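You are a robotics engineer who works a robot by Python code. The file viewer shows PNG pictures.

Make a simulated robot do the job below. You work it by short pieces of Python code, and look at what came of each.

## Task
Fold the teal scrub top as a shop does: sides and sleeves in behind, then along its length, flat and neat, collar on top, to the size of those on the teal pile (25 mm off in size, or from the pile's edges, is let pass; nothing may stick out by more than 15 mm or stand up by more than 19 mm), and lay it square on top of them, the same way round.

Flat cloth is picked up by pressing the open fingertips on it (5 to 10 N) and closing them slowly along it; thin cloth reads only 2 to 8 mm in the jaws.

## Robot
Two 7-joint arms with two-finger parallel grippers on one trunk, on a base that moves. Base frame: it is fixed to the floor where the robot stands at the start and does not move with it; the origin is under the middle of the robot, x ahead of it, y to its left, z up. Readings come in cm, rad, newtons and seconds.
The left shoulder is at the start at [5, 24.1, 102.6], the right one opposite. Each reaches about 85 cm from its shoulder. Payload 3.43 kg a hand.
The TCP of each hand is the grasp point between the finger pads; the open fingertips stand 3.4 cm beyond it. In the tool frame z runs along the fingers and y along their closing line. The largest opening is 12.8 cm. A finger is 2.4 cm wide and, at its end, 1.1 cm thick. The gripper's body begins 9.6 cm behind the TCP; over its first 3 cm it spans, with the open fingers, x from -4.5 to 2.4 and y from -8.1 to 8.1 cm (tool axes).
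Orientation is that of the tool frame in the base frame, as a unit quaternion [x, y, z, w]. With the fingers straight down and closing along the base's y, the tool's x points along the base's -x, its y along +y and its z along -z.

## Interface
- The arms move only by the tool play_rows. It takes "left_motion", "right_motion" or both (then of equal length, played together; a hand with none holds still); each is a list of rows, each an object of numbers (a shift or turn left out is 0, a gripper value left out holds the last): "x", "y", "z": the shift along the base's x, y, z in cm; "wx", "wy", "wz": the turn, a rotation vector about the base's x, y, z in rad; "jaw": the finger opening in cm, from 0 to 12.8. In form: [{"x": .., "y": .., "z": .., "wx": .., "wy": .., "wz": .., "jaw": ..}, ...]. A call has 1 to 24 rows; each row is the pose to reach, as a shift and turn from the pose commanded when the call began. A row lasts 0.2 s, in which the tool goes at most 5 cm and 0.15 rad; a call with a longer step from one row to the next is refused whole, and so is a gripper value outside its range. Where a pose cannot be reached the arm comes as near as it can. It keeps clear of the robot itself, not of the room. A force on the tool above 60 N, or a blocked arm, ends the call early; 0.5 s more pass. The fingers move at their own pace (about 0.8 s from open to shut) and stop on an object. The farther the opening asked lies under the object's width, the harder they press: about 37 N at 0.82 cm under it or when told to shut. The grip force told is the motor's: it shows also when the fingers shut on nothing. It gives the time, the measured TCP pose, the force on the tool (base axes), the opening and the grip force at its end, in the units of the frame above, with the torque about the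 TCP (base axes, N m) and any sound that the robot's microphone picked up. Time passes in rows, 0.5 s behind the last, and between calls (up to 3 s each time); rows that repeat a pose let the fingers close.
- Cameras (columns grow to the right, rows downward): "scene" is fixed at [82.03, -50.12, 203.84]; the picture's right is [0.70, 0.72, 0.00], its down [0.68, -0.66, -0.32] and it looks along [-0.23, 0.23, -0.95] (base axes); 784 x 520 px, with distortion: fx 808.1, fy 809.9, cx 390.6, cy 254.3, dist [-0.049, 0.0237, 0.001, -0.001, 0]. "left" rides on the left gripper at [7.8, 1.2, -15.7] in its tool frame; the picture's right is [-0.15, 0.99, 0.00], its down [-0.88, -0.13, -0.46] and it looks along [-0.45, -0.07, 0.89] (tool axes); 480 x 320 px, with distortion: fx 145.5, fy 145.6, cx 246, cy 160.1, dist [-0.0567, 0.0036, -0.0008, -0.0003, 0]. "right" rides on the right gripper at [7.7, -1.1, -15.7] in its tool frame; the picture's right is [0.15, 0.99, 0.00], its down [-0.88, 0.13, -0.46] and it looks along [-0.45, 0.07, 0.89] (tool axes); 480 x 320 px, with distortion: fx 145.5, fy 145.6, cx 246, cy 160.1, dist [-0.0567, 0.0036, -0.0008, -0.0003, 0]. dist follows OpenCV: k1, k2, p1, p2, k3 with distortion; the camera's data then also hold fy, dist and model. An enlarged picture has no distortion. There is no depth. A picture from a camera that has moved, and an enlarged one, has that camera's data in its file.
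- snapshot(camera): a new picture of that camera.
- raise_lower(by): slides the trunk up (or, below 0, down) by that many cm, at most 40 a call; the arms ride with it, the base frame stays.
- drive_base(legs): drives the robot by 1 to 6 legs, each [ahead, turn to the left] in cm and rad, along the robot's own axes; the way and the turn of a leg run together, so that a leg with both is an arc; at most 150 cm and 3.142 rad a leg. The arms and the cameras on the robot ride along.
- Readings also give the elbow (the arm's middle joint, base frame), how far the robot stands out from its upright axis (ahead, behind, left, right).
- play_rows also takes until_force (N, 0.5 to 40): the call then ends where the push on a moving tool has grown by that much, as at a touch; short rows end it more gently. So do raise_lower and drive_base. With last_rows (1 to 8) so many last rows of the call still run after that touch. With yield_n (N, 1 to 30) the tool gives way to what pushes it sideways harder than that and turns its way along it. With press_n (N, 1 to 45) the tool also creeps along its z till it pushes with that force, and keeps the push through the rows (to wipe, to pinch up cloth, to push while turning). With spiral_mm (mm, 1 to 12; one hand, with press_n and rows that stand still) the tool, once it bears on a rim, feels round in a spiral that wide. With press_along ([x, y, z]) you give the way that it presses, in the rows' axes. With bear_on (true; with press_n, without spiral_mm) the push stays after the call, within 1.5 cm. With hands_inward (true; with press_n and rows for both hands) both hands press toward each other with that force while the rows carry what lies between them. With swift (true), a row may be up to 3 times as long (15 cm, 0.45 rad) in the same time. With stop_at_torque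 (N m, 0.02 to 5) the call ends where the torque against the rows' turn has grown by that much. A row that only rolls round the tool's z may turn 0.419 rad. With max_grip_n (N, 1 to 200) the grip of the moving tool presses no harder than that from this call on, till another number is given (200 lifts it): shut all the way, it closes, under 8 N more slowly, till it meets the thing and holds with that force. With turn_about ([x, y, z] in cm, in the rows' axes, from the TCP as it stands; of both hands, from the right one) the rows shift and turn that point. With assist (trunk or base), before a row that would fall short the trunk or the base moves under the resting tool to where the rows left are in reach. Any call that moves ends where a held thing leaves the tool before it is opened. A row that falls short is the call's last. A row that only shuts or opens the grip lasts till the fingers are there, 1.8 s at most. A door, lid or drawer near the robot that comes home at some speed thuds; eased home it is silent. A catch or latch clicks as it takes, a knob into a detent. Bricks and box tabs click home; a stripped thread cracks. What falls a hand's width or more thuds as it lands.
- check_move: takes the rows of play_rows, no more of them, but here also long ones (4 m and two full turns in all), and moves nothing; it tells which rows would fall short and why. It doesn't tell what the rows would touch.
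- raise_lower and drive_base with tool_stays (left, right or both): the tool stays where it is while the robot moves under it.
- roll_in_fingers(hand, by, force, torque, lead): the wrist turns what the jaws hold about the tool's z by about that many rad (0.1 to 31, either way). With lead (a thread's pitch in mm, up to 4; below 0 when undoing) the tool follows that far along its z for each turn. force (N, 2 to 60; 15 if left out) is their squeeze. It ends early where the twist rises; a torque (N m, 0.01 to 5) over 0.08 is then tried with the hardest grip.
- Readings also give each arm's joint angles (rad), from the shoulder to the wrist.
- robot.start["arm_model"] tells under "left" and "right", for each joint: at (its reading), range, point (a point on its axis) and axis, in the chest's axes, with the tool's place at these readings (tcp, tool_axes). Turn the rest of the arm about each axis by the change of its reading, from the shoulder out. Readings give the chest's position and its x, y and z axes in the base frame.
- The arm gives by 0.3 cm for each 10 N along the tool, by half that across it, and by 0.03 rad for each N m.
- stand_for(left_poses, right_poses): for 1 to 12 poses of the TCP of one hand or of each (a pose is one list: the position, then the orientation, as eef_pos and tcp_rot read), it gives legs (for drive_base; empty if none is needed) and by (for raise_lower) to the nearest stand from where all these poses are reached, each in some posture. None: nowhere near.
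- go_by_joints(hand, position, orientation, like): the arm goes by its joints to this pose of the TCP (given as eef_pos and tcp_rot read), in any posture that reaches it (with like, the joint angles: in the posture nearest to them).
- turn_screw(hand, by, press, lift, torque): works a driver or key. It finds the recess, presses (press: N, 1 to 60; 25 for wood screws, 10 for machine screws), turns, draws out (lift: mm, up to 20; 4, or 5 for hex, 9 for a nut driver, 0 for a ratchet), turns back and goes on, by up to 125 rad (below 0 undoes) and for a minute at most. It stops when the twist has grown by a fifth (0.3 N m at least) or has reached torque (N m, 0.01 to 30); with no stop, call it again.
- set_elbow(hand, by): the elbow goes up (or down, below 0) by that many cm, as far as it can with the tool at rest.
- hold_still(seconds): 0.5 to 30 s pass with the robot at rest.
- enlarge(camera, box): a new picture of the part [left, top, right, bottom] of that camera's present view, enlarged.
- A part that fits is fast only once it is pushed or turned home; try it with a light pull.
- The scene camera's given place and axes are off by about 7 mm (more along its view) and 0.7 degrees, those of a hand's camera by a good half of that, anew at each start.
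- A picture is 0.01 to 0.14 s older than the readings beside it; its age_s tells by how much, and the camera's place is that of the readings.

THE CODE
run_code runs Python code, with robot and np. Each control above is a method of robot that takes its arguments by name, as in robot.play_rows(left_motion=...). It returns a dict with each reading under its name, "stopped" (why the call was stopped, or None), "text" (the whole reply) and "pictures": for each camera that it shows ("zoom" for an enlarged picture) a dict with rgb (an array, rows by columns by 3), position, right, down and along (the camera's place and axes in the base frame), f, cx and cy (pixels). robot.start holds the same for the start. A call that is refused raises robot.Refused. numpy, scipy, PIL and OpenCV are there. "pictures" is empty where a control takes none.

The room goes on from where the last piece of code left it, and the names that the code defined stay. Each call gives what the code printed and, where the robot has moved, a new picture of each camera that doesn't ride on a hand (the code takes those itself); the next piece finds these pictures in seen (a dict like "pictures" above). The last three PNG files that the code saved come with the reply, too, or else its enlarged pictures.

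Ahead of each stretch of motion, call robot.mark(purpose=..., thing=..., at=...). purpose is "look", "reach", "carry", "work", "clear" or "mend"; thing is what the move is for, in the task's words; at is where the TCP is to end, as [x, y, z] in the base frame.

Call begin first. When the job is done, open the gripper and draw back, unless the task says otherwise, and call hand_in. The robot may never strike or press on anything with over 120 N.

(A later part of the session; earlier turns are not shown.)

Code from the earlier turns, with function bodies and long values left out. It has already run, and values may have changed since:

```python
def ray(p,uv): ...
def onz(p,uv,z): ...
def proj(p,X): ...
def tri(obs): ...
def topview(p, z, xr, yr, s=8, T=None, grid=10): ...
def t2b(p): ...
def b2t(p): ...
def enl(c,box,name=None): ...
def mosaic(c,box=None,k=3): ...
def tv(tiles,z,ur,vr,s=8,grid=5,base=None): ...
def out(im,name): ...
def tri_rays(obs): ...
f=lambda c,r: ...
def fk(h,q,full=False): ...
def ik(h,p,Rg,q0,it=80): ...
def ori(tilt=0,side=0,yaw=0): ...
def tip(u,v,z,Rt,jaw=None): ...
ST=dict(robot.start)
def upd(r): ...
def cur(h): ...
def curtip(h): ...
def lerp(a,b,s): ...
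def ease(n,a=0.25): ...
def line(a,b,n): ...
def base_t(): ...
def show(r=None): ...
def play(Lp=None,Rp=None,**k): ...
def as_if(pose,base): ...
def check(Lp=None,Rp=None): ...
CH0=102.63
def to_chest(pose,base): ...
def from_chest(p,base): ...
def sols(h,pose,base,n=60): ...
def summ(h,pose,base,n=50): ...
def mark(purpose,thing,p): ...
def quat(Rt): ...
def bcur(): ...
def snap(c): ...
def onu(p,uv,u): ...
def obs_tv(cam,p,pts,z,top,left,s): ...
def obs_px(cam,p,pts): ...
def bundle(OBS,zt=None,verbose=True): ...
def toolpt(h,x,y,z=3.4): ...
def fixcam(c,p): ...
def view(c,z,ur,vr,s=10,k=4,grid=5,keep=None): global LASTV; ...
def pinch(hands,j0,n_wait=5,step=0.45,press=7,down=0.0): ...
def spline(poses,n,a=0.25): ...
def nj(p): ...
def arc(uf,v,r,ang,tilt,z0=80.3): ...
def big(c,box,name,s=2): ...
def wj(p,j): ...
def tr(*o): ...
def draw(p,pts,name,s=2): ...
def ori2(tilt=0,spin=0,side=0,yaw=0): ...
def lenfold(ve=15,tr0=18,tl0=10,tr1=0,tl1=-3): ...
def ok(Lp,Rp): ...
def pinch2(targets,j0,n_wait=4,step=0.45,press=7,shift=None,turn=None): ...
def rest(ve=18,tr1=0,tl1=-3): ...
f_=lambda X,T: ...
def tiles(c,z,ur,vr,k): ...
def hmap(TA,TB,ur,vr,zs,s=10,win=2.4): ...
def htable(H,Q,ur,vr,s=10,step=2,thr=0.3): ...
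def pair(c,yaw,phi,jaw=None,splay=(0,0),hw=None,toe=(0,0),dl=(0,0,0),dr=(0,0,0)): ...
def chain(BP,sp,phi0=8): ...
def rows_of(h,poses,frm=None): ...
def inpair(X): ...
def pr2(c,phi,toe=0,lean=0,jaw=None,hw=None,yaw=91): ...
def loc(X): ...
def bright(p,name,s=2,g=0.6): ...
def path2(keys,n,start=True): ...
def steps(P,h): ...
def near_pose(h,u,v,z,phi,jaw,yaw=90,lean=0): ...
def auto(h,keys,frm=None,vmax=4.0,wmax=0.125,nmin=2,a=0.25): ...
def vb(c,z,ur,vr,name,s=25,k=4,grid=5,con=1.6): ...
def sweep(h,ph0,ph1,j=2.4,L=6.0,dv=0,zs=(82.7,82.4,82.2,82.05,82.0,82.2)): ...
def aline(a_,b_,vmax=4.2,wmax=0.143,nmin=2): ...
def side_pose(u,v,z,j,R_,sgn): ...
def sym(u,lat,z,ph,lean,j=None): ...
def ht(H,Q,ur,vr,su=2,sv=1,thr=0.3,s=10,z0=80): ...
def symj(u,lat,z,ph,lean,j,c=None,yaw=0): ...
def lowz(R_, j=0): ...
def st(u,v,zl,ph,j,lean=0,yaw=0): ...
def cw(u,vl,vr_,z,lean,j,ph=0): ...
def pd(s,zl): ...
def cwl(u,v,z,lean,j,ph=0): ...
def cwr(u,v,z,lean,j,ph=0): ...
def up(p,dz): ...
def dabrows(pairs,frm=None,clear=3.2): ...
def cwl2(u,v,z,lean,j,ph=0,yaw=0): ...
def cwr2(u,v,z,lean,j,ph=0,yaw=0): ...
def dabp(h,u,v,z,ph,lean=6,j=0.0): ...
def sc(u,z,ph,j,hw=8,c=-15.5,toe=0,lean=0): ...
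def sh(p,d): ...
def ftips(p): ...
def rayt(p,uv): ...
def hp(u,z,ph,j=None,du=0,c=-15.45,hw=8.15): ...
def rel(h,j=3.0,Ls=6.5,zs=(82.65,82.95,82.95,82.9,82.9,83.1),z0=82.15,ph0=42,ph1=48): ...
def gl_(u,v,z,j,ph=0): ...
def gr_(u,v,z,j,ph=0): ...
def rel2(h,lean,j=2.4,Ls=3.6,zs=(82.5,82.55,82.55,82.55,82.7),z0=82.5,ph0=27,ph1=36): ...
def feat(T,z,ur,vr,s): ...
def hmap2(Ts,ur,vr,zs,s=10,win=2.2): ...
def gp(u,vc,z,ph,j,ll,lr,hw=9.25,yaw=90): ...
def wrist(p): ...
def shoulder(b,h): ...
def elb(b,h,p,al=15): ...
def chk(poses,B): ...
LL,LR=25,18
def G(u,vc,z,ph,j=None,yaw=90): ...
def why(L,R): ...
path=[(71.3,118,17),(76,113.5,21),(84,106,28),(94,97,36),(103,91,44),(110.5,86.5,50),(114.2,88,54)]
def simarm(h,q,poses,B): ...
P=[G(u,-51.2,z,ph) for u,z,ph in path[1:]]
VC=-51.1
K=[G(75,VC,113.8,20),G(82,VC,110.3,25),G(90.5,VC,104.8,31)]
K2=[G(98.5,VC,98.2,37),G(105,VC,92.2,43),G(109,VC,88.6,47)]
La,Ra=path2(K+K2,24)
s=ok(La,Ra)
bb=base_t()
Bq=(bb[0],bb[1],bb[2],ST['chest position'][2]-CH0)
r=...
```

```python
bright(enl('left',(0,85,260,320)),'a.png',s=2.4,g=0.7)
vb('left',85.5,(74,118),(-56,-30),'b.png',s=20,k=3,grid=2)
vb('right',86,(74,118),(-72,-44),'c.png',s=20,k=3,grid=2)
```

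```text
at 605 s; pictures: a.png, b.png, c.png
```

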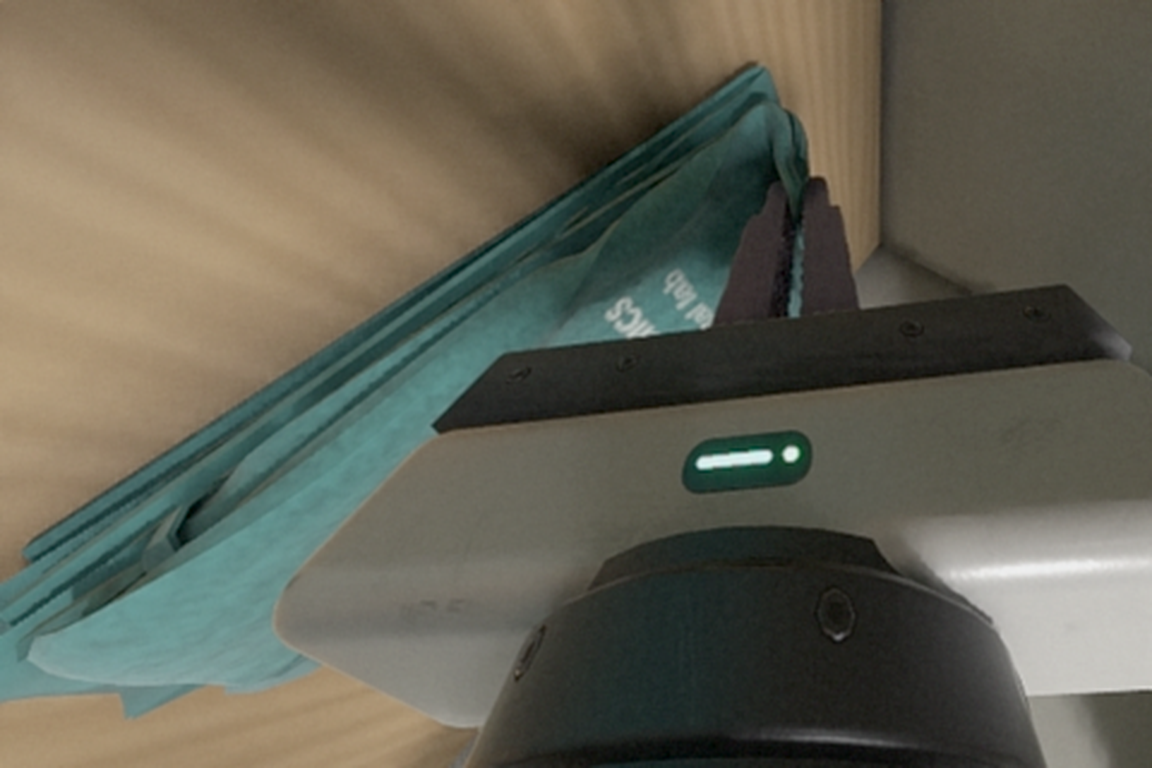

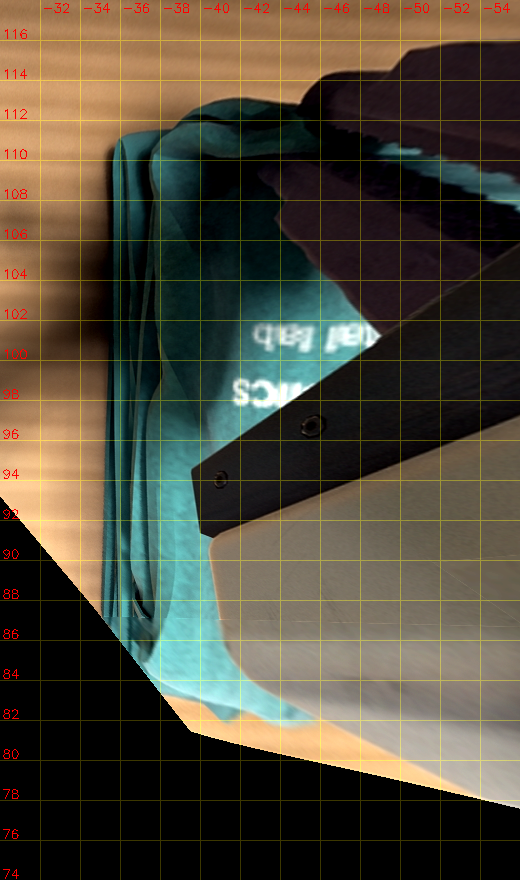

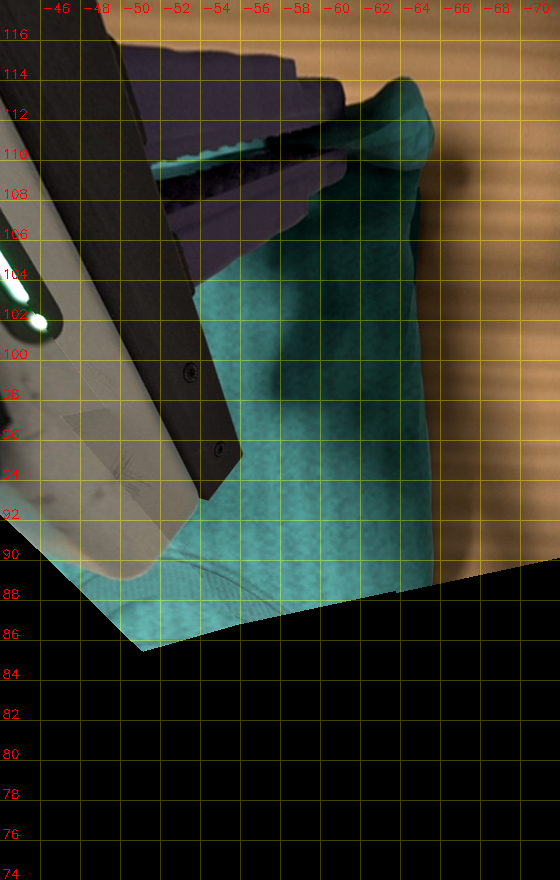

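```python
mark('mend','teal scrub top',(105,-59.2,90.8))
K=[G(103,VC,94.5,42),G(94,VC,103.5,34),G(85.5,VC,113,26),G(79,VC,118.8,21),G(71.5,VC,118,18)]
L,R=path2(K,22)
s=ok(L,R);print(steps(L,'left'),steps(R,'right'),s)
print([float(e[0][1]) for e in simarm('right',ST['right_joint angles'],R,Bq)])
if s=='ok':
    r=play(L,R);show(r)
    bright(enl('scene',(0,360,280,520)),'a.png',s=1.3,g=0.7)
    bright(enl('left',(170,45,290,165)),'b.png',g=0.7)
```

```text
(np.float64(4.04), np.float64(0.045)) (np.float64(4.04), np.float64(0.045)) ok
[-58.0, -59.0, -59.0, -60.0, -61.0, -62.0, -63.0, -64.0, -64.0, -64.0, -64.0, -64.0, -64.0, -63.0, -63.0, -63.0, -64.0, -65.0, -65.0, -66.0, -66.0, -66.0]
stopped: None
left tip [ 71.6  -41.84 117.98] dir [ 0.28 -0.43 -0.86] jaw 0.73 grip 25.3 F [ 0.8 -0.7 -1.8] elb [ 61.  -2. 131.] q [ 2.52  0.09 -1.61  1.27  2.22 -1.4  -0.14]
right tip [ 71.52 -60.32 118.03] dir [ 0.3  -0.31 -0.9 ] jaw 0.7 grip 22.2 F [ 0.1 -0.7  0.1] elb [ 41. -66. 128.] q [ 2.7   0.67 -1.96  1.48  1.95 -1.9  -1.09]
base [ 33.3  -21.81 -12.03] chest z 105.76 t 610.3
at 613 s; pictures: scene, a.png, b.png
```

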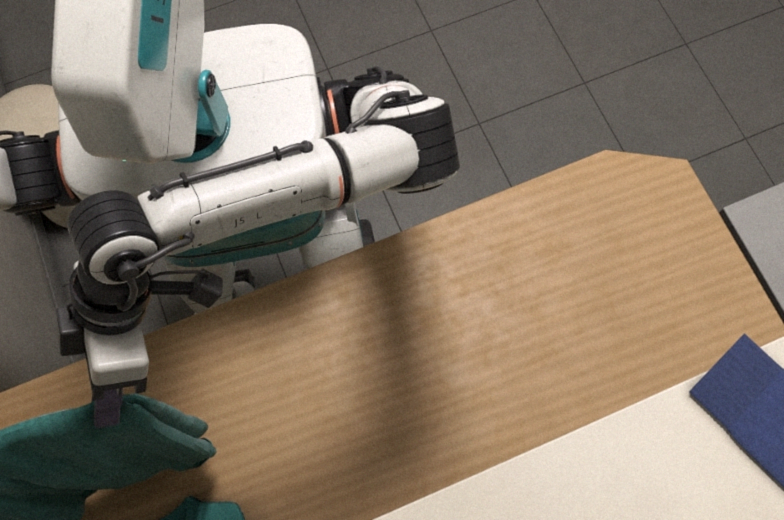

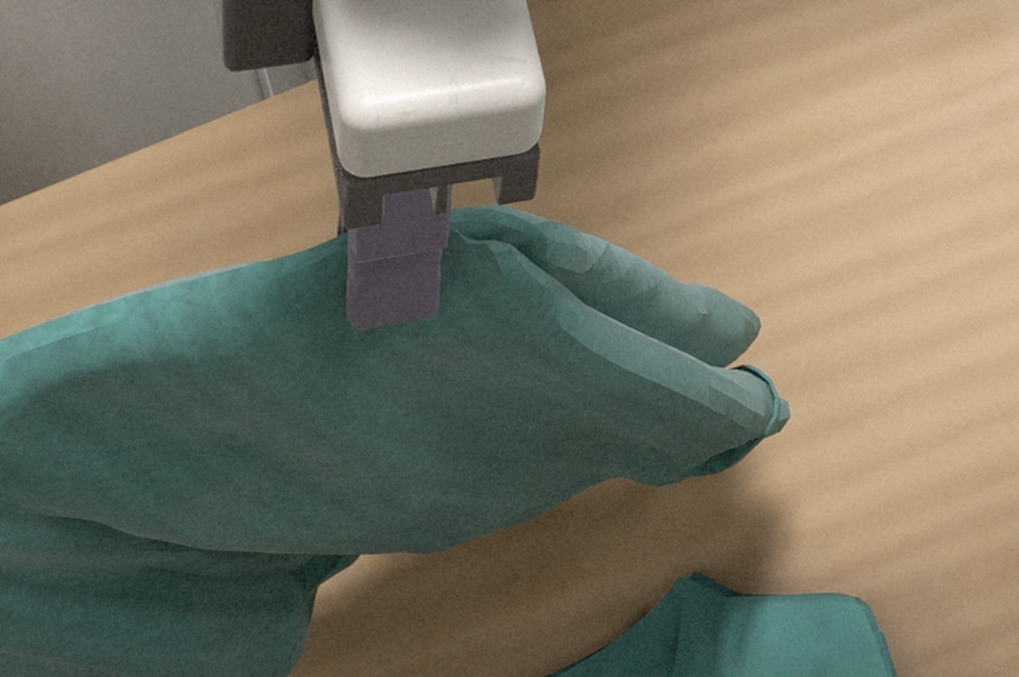

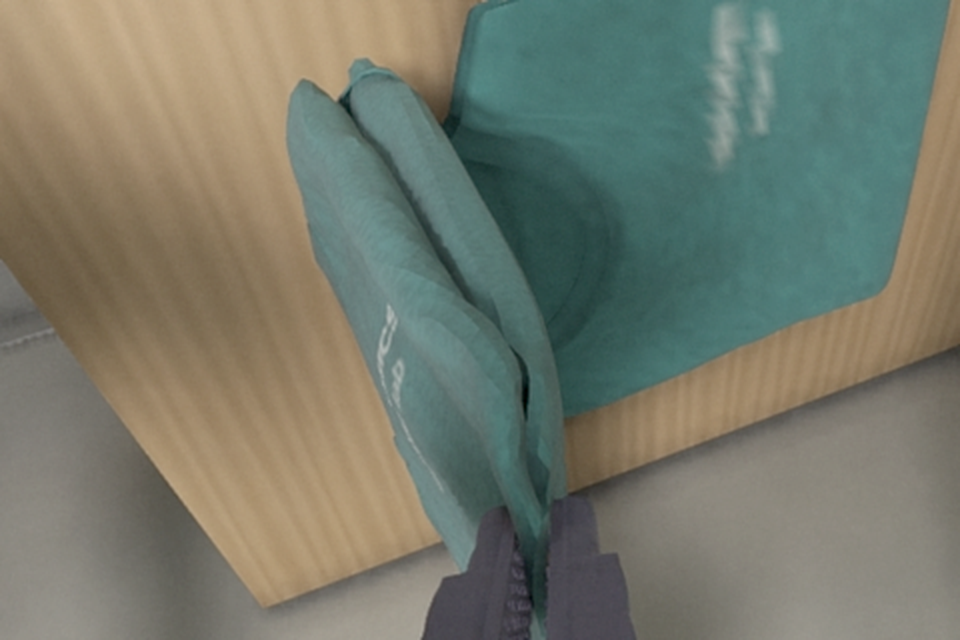

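```python
mark('carry','teal scrub top',(103.5,-59.2,90.8))
K=[G(73.5,VC,113.8,20),G(79.8,VC,109.6,25),G(87.7,VC,104,31),G(95.5,VC,97.6,37),G(102,VC,92,43),G(105.9,VC,88.6,46)]
L,R=path2(K,24)
s=ok(L,R);print(steps(L,'left'),steps(R,'right'),s)
print([float(e[0][1]) for e in simarm('right',ST['right_joint angles'],R,Bq)])
if s=='ok':
    r=play(L,R);show(r)
    vb('scene',85,(72,88),(-56,-34),'a.png',s=40,k=6,grid=2,con=1.6)
    bright(enl('left',(0,85,260,320)),'b.png',s=2.4,g=0.7)
    vb('right',86,(74,118),(-72,-44),'c.png',s=20,k=3,grid=2)
```

```text
(np.float64(3.39), np.float64(0.037)) (np.float64(3.39), np.float64(0.037)) ok
[-66.0, -66.0, -67.0, -67.0, -67.0, -67.0, -68.0, -68.0, -67.0, -67.0, -67.0, -67.0, -66.0, -66.0, -65.0, -64.0, -64.0, -63.0, -62.0, -62.0, -61.0, -61.0, -61.0, -61.0]
stopped: None
left tip [105.84 -41.87  88.62] dir [ 0.65 -0.42 -0.63] jaw 0.73 grip 25.0 F [ 0.3  0.2 -1.9] elb [ 73.  -6. 114.] q [ 1.86  0.04 -2.13  1.06  1.39 -0.57 -0.22]
right tip [105.85 -60.34  88.54] dir [ 0.68 -0.32 -0.67] jaw 0.7 grip 22.4 F [-1.9 -1.4 -0.1] elb [ 60. -61. 114.] q [ 1.87  0.34 -2.16  1.08  1.25 -0.83 -0.64]
base [ 33.3  -21.81 -12.03] chest z 105.74 t 619.1
at 619 s; pictures: scene, a.png, b.png, c.png
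```

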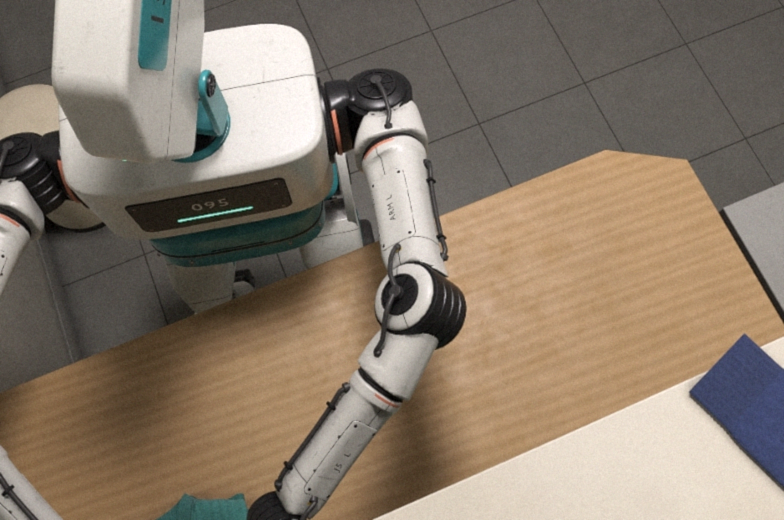

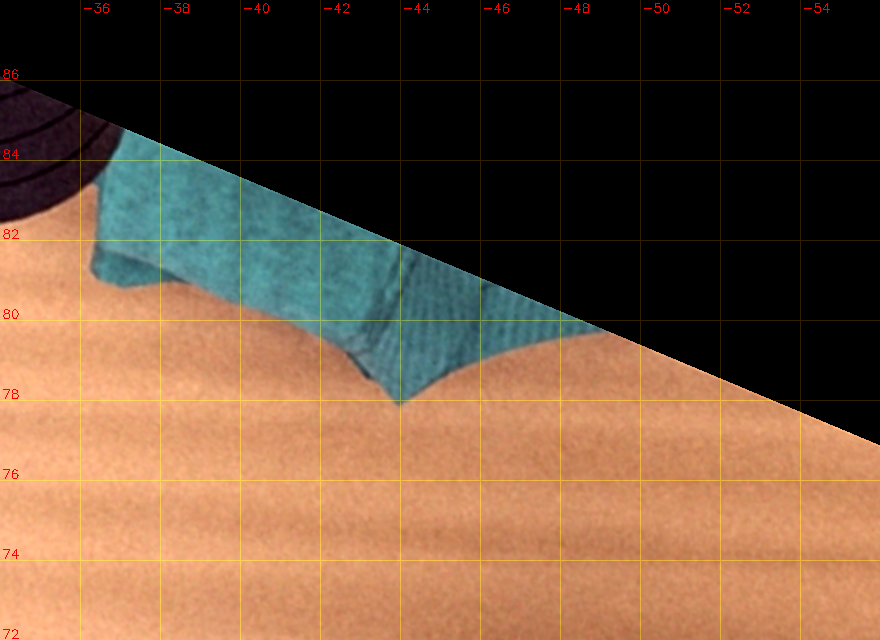

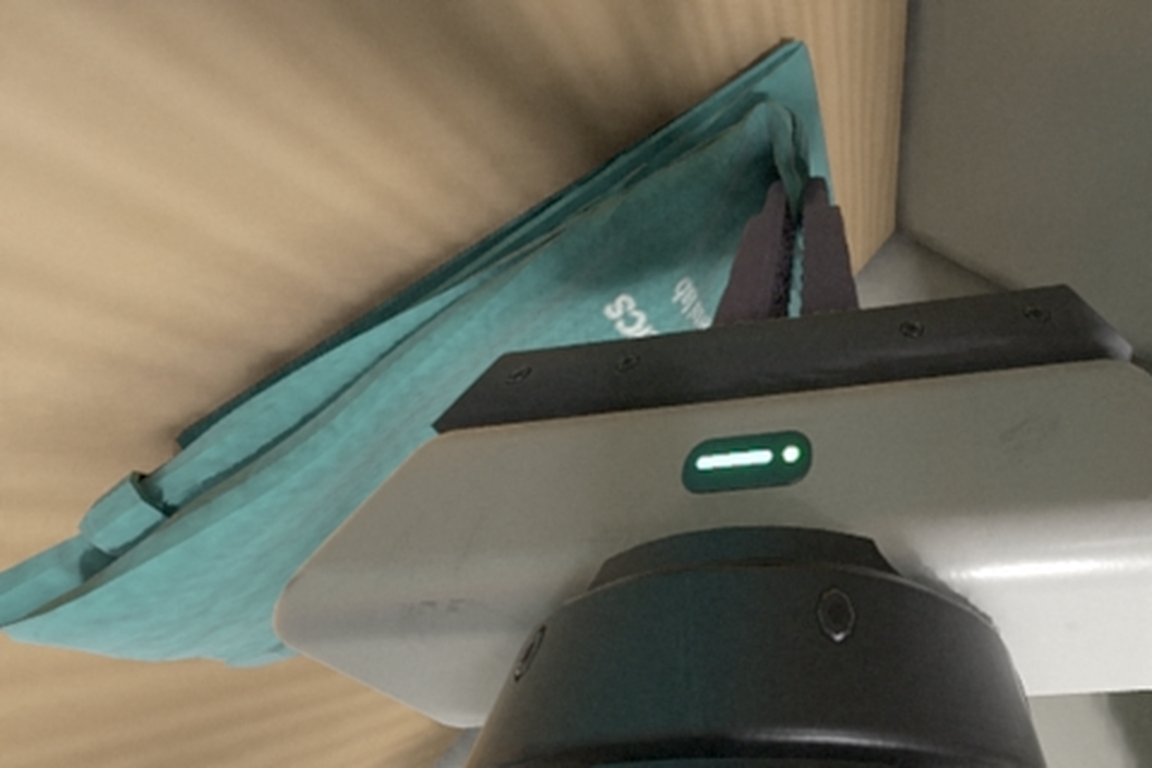

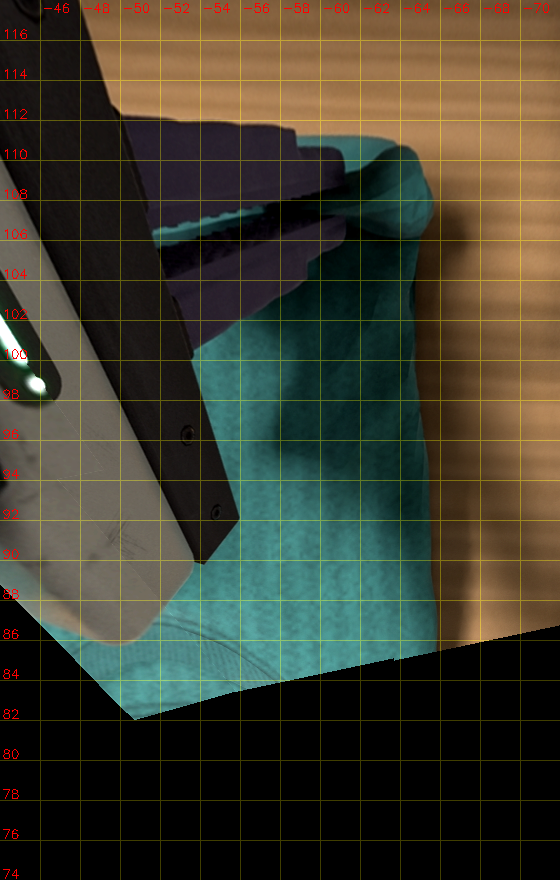

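```python
L,R=path2([G(107.9,VC,87.1,46)],5)
def relp(h,p0,lean,j=3.2,Ls=4.9,zs=(86.9,86.95,86.9,86.85,86.85,87.0),ph0=46,ph1=50):
    t=p0[0]+3.4*p0[1][:,2];u0=t[0]-0.25;v=t[1];z0=t[2]-0.27
    np_=lambda u,z,ph,jj: near_pose(h,u,v,z,ph,jj,90,lean)
    P=[wj(np_(u0,z0,ph0,0.75),1.8),wj(np_(u0,z0,ph0,1.0),j),wj(np_(u0,z0,ph0,2.0),j),wj(np_(u0,z0,ph0,2.9),j),np_(u0,z0,ph0,j)]
    for s,z in zip((0.1,0.28,0.48,0.68,0.86,1),zs): P.append(np_(u0+Ls*s,z,ph0+(ph1-ph0)*s,j))
    return P
L+=relp('left',L[-1],-LL);R+=relp('right',R[-1],-LR)
print(lowz(L[-1][1],0),(L[-1][0]+3.4*L[-1][1][:,2]).round(1))
gl,gr=G(112,VC,93,50,3.2)
L+=line(L[-1],gl,4);R+=line(R[-1],gr,4)
s=ok(L,R);print(len(L),steps(L,'left'),steps(R,'right'),s)
if s=='ok':
    mark('carry','teal scrub top',(105.6,-59.5,89.4))
    r=play(L,R);show(r)
    vb('scene',85,(72,88),(-56,-34),'a.png',s=40,k=6,grid=2,con=1.6)
    bright(enl('left',(0,85,260,320)),'b.png',s=2.4,g=0.7)
    vb('right',86,(74,118),(-72,-44),'c.png',s=20,k=3,grid=2)
```

```text
1.1686334261598974 [113.6 -41.8  88.2]
20 (np.float64(1.66), np.float64(0.014)) (np.float64(1.66), np.float64(0.014)) ok
stopped: None
left tip [112.09 -41.81  93.02] dir [ 0.7  -0.42 -0.58] jaw 3.25 grip 0.0 F [ 1.9 -0.7 -2.3] elb [ 72.  -9. 111.] q [ 1.78 -0.06 -2.02  0.67  1.58 -0.59 -0.64]
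right tip [112.04 -60.34  93.06] dir [ 0.73 -0.31 -0.61] jaw 3.21 grip 0.0 F [-0.9 -1.1 -0.3] elb [ 63. -56. 111.] q [ 1.78  0.16 -2.08  0.62  1.41 -0.77 -0.93]
base [ 33.3  -21.81 -12.03] chest z 105.76 t 628.5
at 629 s; pictures: scene, a.png, b.png, c.png
```

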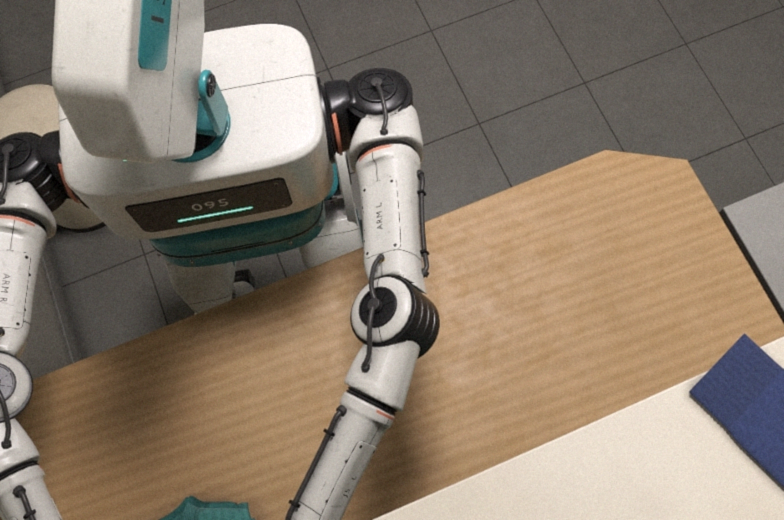

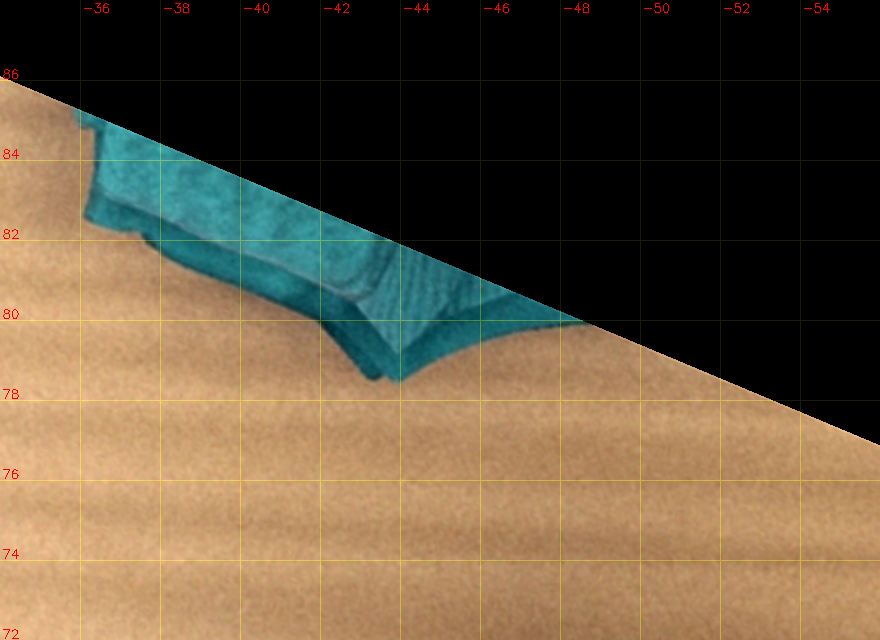

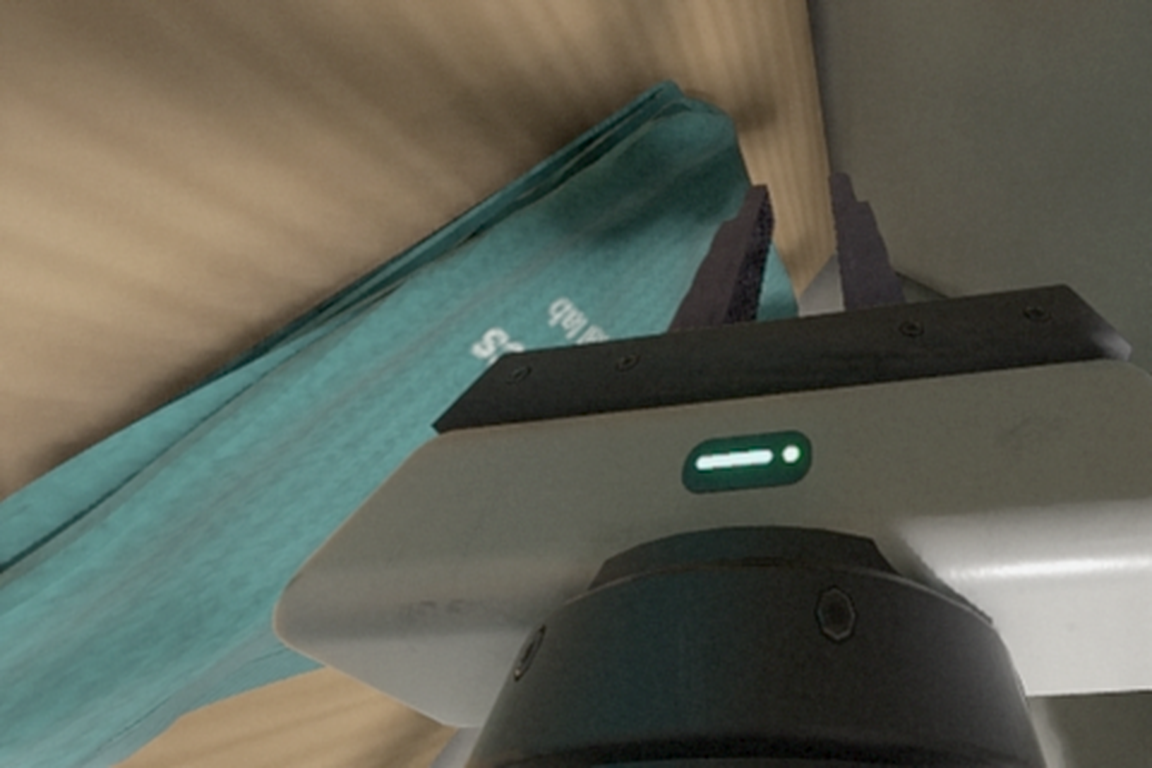

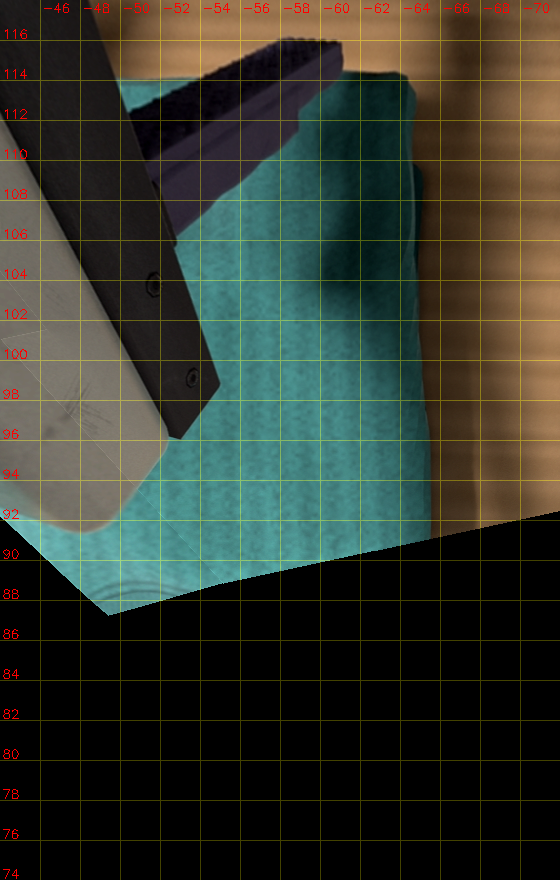

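```python
mark('clear','teal scrub top',(76,-56,111))
K=[gp(98,-50,100,42,3.2,LL,LR),gp(77,-47.5,108,24,3.2,LL,LR)]
L,R=path2(K,16)
s=ok(L,R);print(steps(L,'left'),steps(R,'right'),s)
ee=[float(e[0][1]) for e in simarm('right',ST['right_joint angles'],R,Bq)];print(ee)
if s=='ok' and min(ee)>=-68:
    r=play(L,R);show(r)
    vb('left',86,(74,118),(-70,-32),'a.png',s=22,k=5,grid=2)
    vb('right',86,(74,118),(-70,-32),'b.png',s=22,k=5,grid=2)
    bright(enl('left',(200,10,400,180)),'c.png',s=2.2,g=0.7)
```

```text
(np.float64(3.77), np.float64(0.056)) (np.float64(3.76), np.float64(0.056)) ok
[-56.0, -57.0, -58.0, -59.0, -61.0, -62.0, -63.0, -64.0, -65.0, -65.0, -66.0, -67.0, -67.0, -67.0, -67.0, -67.0]
stopped: None
left tip [ 76.93 -38.28 107.96] dir [ 0.37 -0.42 -0.83] jaw 3.25 grip 0.1 F [ 0.3  0.2 -1.9] elb [ 65.   3. 128.] q [ 2.42  0.27 -1.74  1.67  1.98 -1.14 -0.03]
right tip [ 77.03 -56.8  107.95] dir [ 0.39 -0.31 -0.87] jaw 3.21 grip 0.1 F [-0.9 -1.4 -0.3] elb [ 44. -67. 126.] q [ 2.56  0.7  -2.    1.77  1.81 -1.6  -0.8 ]
base [ 33.3  -21.81 -12.03] chest z 105.8 t 632.3
at 632 s; pictures: scene, a.png, b.png, c.png
```

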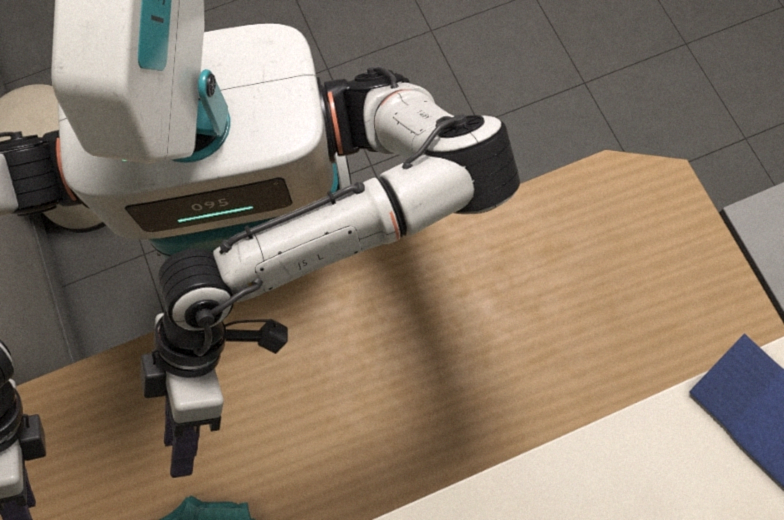

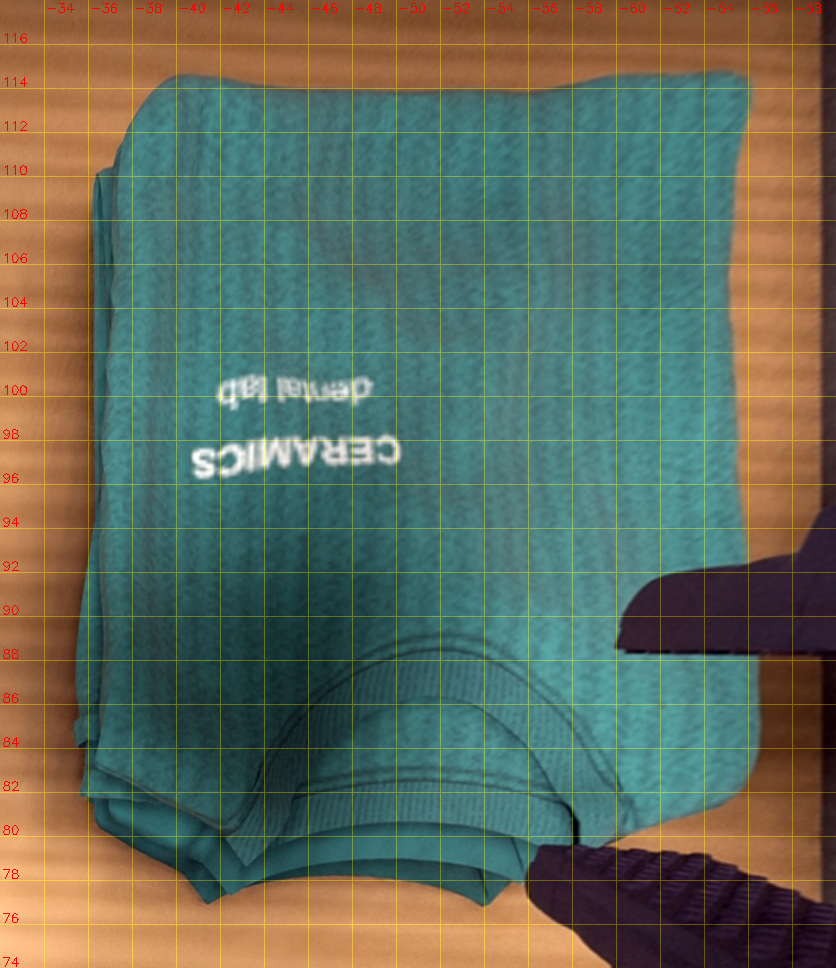

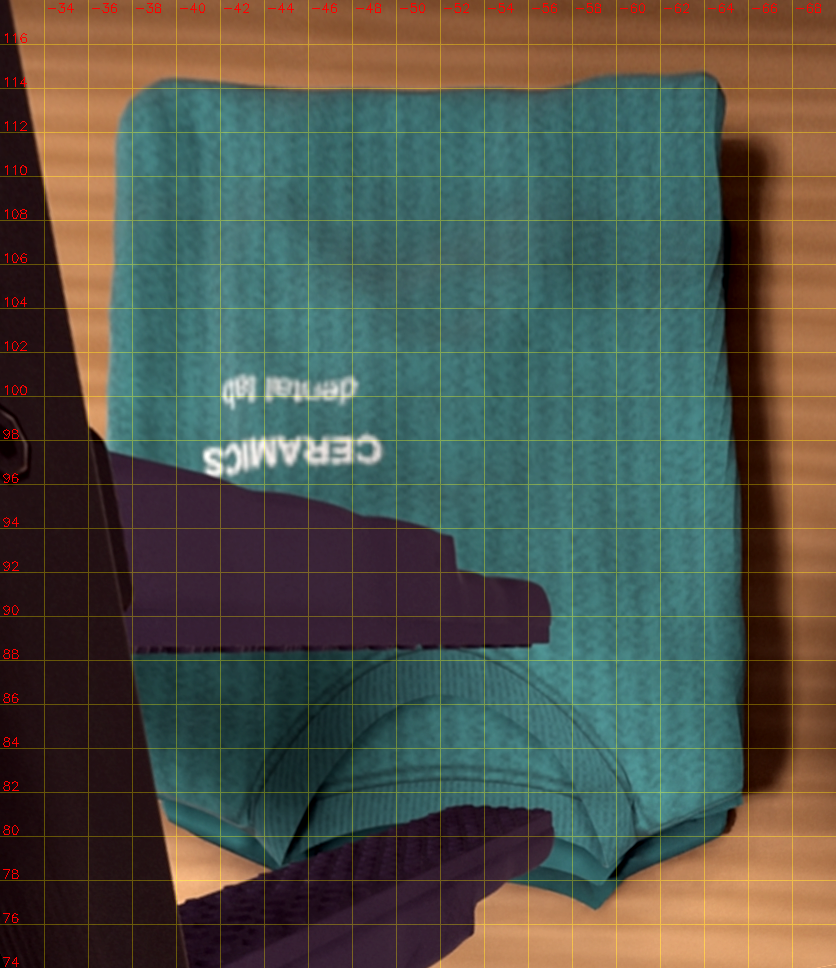

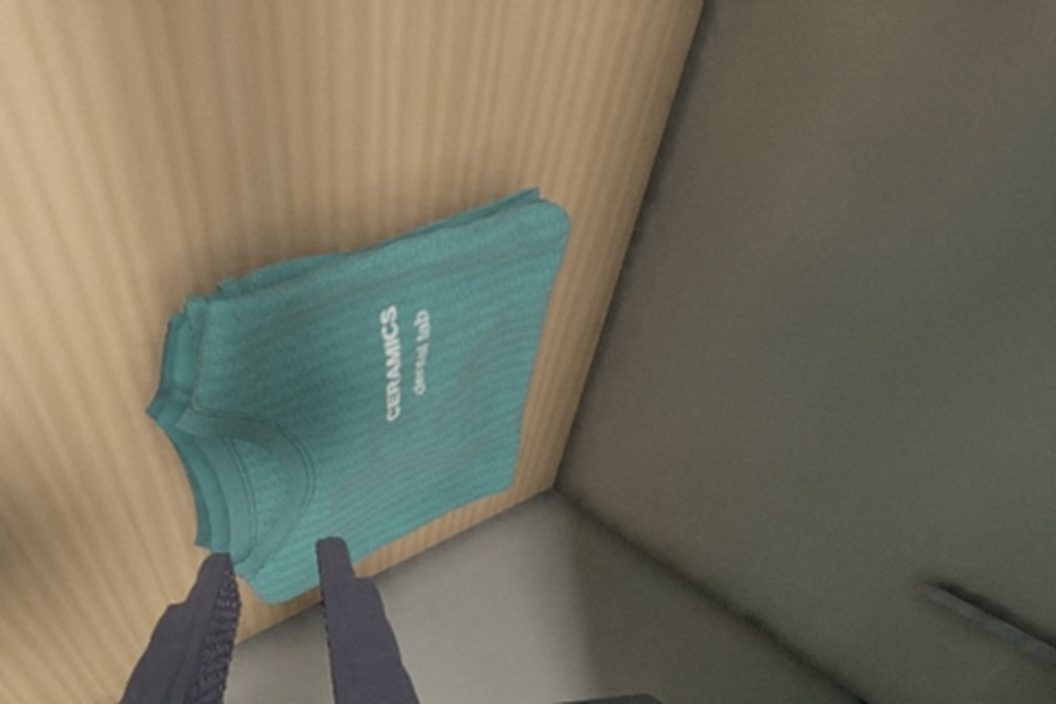

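```python
ur=(77,116);vr=(-67,-34)
Ts=[tiles('left',86,ur,vr,6),tiles('right',86,ur,vr,6)]
H,Q=hmap2(Ts,ur,vr,np.arange(83,89.5,0.1),win=2.6);ht(H,Q,ur,vr,su=1.5,thr=0.25,z0=83.7)
bright(enl('left',(220,50,270,100)),'a.png',s=2.2,g=0.7)
bright(enl('left',(265,35,315,75)),'b.png',s=2.2,g=0.7)
bright(enl('right',(140,100,280,165)),'c.png',s=2.2,g=0.7)
```

```text
-34.5 -35.5 -36.5 -37.5 -38.5 -39.5 -40.5 -41.5 -42.5 -43.5 -44.5 -45.5 -46.5 -47.5 -48.5 -49.5 -50.5 -51.5 -52.5 -53.5 -54.5 -55.5 -56.5 -57.5 -58.5 -59.5 -60.5 -61.5 -62.5 -63.5 -64.5 -65.5 -66.5
  115     .     .     .     .     .     .     .     .     .     .     .     .     .     .     .     .     .     .     .     .     .     .     .     .     .     .     .   2.0     .   0.9     .     .     .
  114     .     .     .     .     .     .     .   3.0   3.0   3.0   2.9   2.8   2.2   2.0   1.9   1.8   1.8   1.9   1.9   2.0   2.1   2.3   2.4   2.5   2.5   2.7   3.0   3.1   3.2   3.6     .     .     .
  112     .     .     .     .   3.4     .   2.7   2.7   2.8   2.9   2.9   2.8   2.6   1.9   1.7   1.6   1.6   1.6   1.6   1.7   2.1   2.3   2.3   2.4   2.4   2.4   2.8   3.0   3.2   3.6   3.7     .     .
  110     .     .     .   3.3   3.3   3.3   2.4   2.5   2.5   2.6   2.7   2.6   2.6   1.7   1.6   1.4   1.4   1.3   1.3   1.4   1.5   2.2   2.2   2.1   2.0   1.9   2.1   2.3   2.4   3.6   3.6     .     .
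  109     .     .     .   3.0   3.0   2.9   2.4   2.3   2.4   2.5   2.6   2.6   2.6   1.7   1.6   1.4   1.3   1.3   1.3   1.4   1.5   2.1   2.1   2.0   1.9   1.8   1.9   2.1   2.3   3.0   3.0     .     .
  108     .     .     .   3.1   3.0   3.0   2.3   2.3   2.4   2.6   2.6   2.6   2.6   1.9   1.7   1.6   1.5   1.4   1.5   1.6   2.2   2.3   2.3   2.3   1.9   1.8   1.9   2.0   2.2   2.9   2.9   2.9     .
  106     .     .     .   3.1   3.1   3.0   2.3   2.3   2.5   2.6   2.6   2.6   2.6   2.6   2.5   1.9     .     .   2.3   2.3   2.4   2.5   2.5   2.3   2.0   1.9   1.9   2.0   2.1   2.9   2.9     .     .
  104     .     .   3.1   3.1   3.1   3.1   2.2   2.3   2.5   2.6   2.6   2.6   2.6   2.7   2.7   2.7   2.5   2.5   2.4   2.5   2.6   2.7   2.6   2.1   2.0   1.9   1.9   2.0   2.9   3.0   3.0     .     .
  103     .     .   3.1   3.1   3.0   2.1   2.1   2.1   2.4   2.6   2.5   2.6   2.7   2.8   2.9   2.9   2.7   2.6   2.6   2.7   2.8   2.7   2.0   2.0   1.9   1.9   1.9   2.0   2.9   3.0   3.0     .     .
  102     .     .   3.0   3.0   3.0   2.1   2.0   2.0   2.0   2.6   2.6   2.6   2.7   2.9   3.0   3.0   3.0   2.9   2.9   2.9   2.9   2.8   2.0   1.9   1.8   1.8   1.8   1.9   2.7   2.9   3.0     .     .
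  100     .     .   2.9   2.9   2.9   2.0   2.0   1.9   2.0   2.8   2.8   2.7   2.8   2.9   3.0   3.0   3.0   2.9   2.9   2.9   2.8   2.1   2.0   1.9   1.8   1.8   1.8   1.8   2.5   2.8   2.9     .     .
   98     .     .     .   2.9   2.8   1.9   1.9   1.9   2.0   2.8   2.9   2.9   3.0   3.0   3.0   3.0   2.9   2.9   2.9   2.9   2.7   2.2   2.0   1.9   1.9   1.9   1.9   1.9   2.5   2.6   2.8   2.8     .
   97     .     .     .     .     .     .   1.9   1.9   3.0   3.1   4.9   3.1   3.1   3.2   3.2   3.0   3.0   2.9   2.9   2.8   2.7   2.2   2.1   2.0   2.0   1.9   1.9   2.0   2.1   2.5   2.6   2.7     .
   96     .     .     .     .     .     .     .     .     .   5.7   5.7   5.7   4.9   3.3   3.3   3.3   3.1   3.0   3.0   2.9   2.8     .   2.3   2.2   2.2   2.1   2.0   2.1   2.1   2.5   2.6   2.7     .
   94     .     .     .     .     .     .     .     .     .     .     .     .   5.5     .     .     .   3.3   3.2   3.2   3.1   2.9   2.6   2.4   2.4   2.4   2.4   2.2   2.1   2.1   2.1   2.7   2.7     .
   92     .     .     .     .     .     .     .     .     .     .     .     .     .     .     .     .     .     .   3.2     .     .     .   2.6   2.6   2.6   2.5   2.4   2.2     .     .     .     .     .
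   91     .     .     .     .     .     .     .     .     .     .     .     .     .     .     .     .     .     .     .     .     .     .     .   2.7   2.7   2.6   2.5     .     .     .     .     .     .
   90     .     .     .     .     .     .     .     .     .     .     .   1.8   1.9   1.9   2.0     .     .     .     .     .     .     .     .   2.8   2.8   2.7     .     .     .     .     .     .     .
   88     .     .     .     .     .   2.2   1.9   1.8   1.8   1.8   1.9   1.9   1.8   1.9   1.9   2.0   2.0   2.0   2.0   2.2   2.2   2.3   2.3   2.5   2.6   2.7   2.7     .     .     .     .     .     .
   86     .     .     .     .   2.7   2.5   2.6   1.9   1.9   1.9   1.9   1.8   1.8   1.8   1.8   1.6   1.6   1.6   1.5   1.7   1.7   2.1   2.2   2.2   2.2   2.6   2.8   3.0   3.1   3.2   3.2     .     .
   85     .     .     .     .   2.8   2.8   2.7   2.7   2.5   2.1   2.0   1.9   1.8   1.1   1.1   1.2   1.2   1.2   1.2   1.3   1.5   1.5   1.4   2.0   2.0   2.5   2.6   2.9   3.1   3.2   3.2   3.3     .
   84     .     .     .     .   3.0   2.9   2.8   2.7   2.4   2.2   2.2     .   1.2   1.1   1.1   1.1   1.0   1.1   1.1   1.0  -0.4  -0.3   0.3   0.3     .   1.8   1.8   2.6   2.8   2.9   3.1   3.2     .
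   82     .     .     .     .   1.5   1.5   1.5   2.4   2.3   2.3   2.2   1.2   1.2   1.1   1.1   1.1   1.1   1.4   0.9   0.7   0.7   0.6   0.5   0.4   0.2   1.7   1.8   1.9   2.4   2.7   2.8     .     .
   80     .     .     .     .     .   1.5   1.4   1.4     .     .     .   0.4   0.6   0.8   0.8   0.9   1.3   2.1     .     .     .     .  -0.1  -0.0   1.6   1.7     .     .     .   2.4     .     .     .
   79     .     .     .     .     .     .     .     .     .     .     .   0.4   0.6   0.8   0.9     .     .     .     .     .     .     .  -0.7  -0.0  -0.0     .     .     .     .     .     .     .     .
   78     .     .     .     .     .     .     .     .     .     .     .     .     .     .     .     .     .     .     .     .     .     .     .     .     .     .     .     .     .     .     .     .     .
at 632 s; pictures: a.png, b.png, c.png
```

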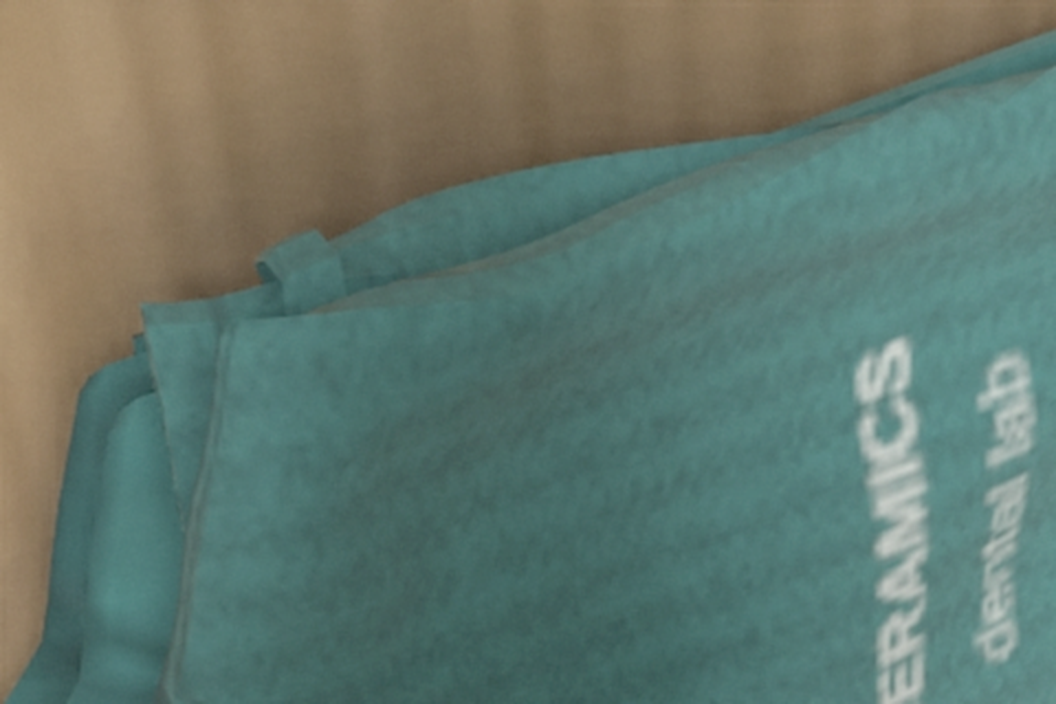

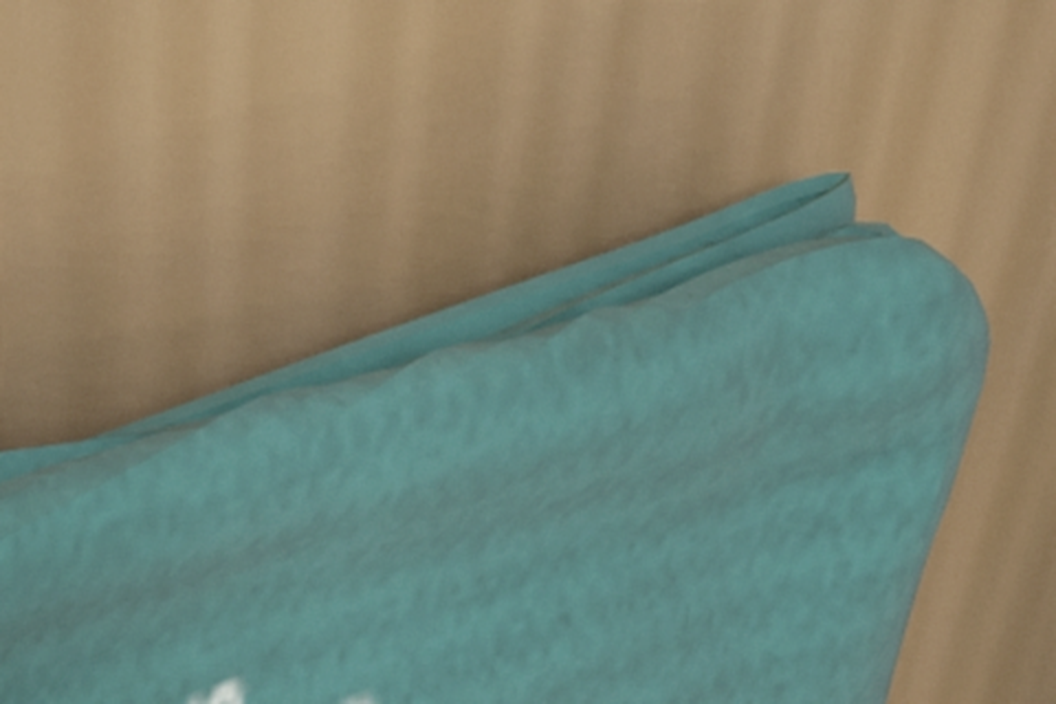

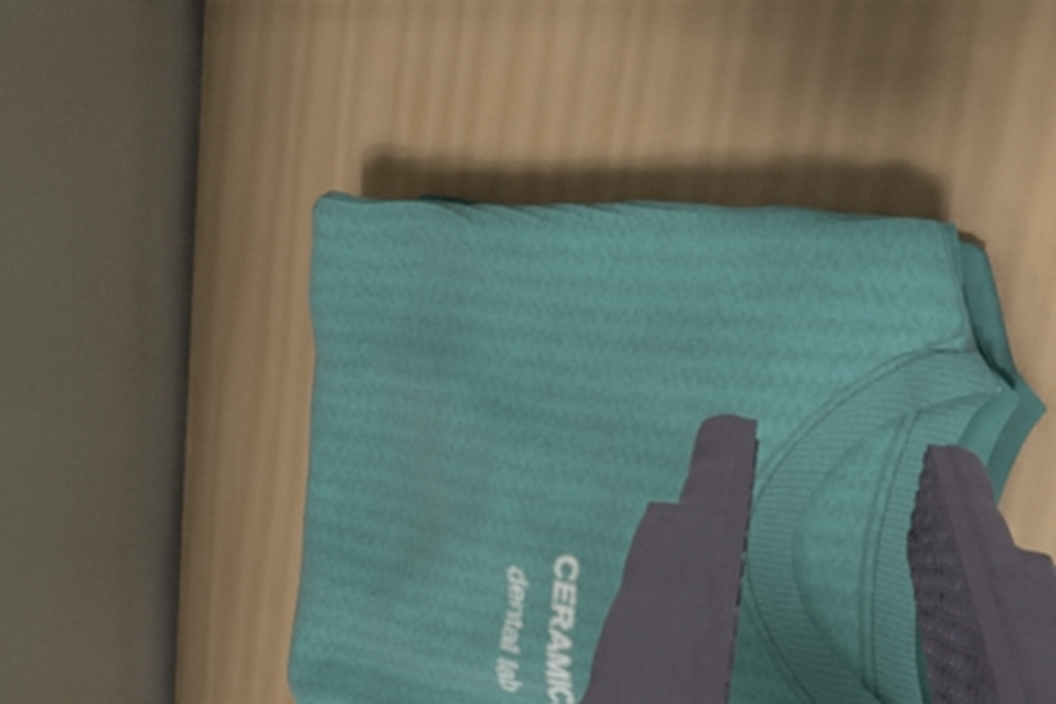

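```python
pl=fixcam('left',enl('left',(220,50,270,100)));ps=fixcam('scene',enl('scene',(150,470,270,520)))
bright(ps,'a.png',s=1.3,g=0.7);print(ps['rgb'].shape)
def rr(u,v,z,ph,j,lean=22):
    Rt=ori2(-lean,0,-ph,90);return tip(u,v,z+lowz(Rt,j),Rt,j)
def lf(u,v,z,ph,j,lean=0): return tip(u,v,z,ori2(-lean,-180,-ph,90),j)
for g in (rr(86.5,-61,85.0,12,2.5),rr(86.5,-61,85.0,20,0.0,25),rr(87.5,-60,85.0,5,2.5,15)):
    R=line(cur('right'),g,12);o=simarm('right',ST['right_joint angles'],R,Bq);print(ok(None,R),[float(e[0][1]) for e in o],o[-1])
print(ok(line(cur('left'),lf(87,-33.4,83.6,5,4.2),12)+[lf(87,-36.2,83.6,5,4.2)],None))
```

```text
(521, 784, 3)
ok [-67.0, -67.0, -67.0, -67.0, -67.0, -67.0, -66.0, -66.0, -65.0, -65.0, -64.0, -64.0] (array([ 55., -64., 118.]), array([ 2.06,  0.47, -2.2 ,  1.43,  1.63, -1.33, -0.88]), np.float64(0.0))
ok [-67.0, -67.0, -67.0, -67.0, -67.0, -67.0, -67.0, -66.0, -66.0, -65.0, -65.0, -65.0] (array([ 54., -65., 119.]), array([ 2.1 ,  0.51, -2.24,  1.61,  1.46, -1.27, -0.66]), np.float64(0.0))
ok [-67.0, -67.0, -67.0, -67.0, -67.0, -66.0, -66.0, -65.0, -64.0, -64.0, -63.0, -63.0] (array([ 57., -63., 116.]), array([ 1.98,  0.42, -2.14,  1.19,  1.8 , -1.41, -1.11]), np.float64(0.01))
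ok
at 632 s; pictures: scene, a.png
```

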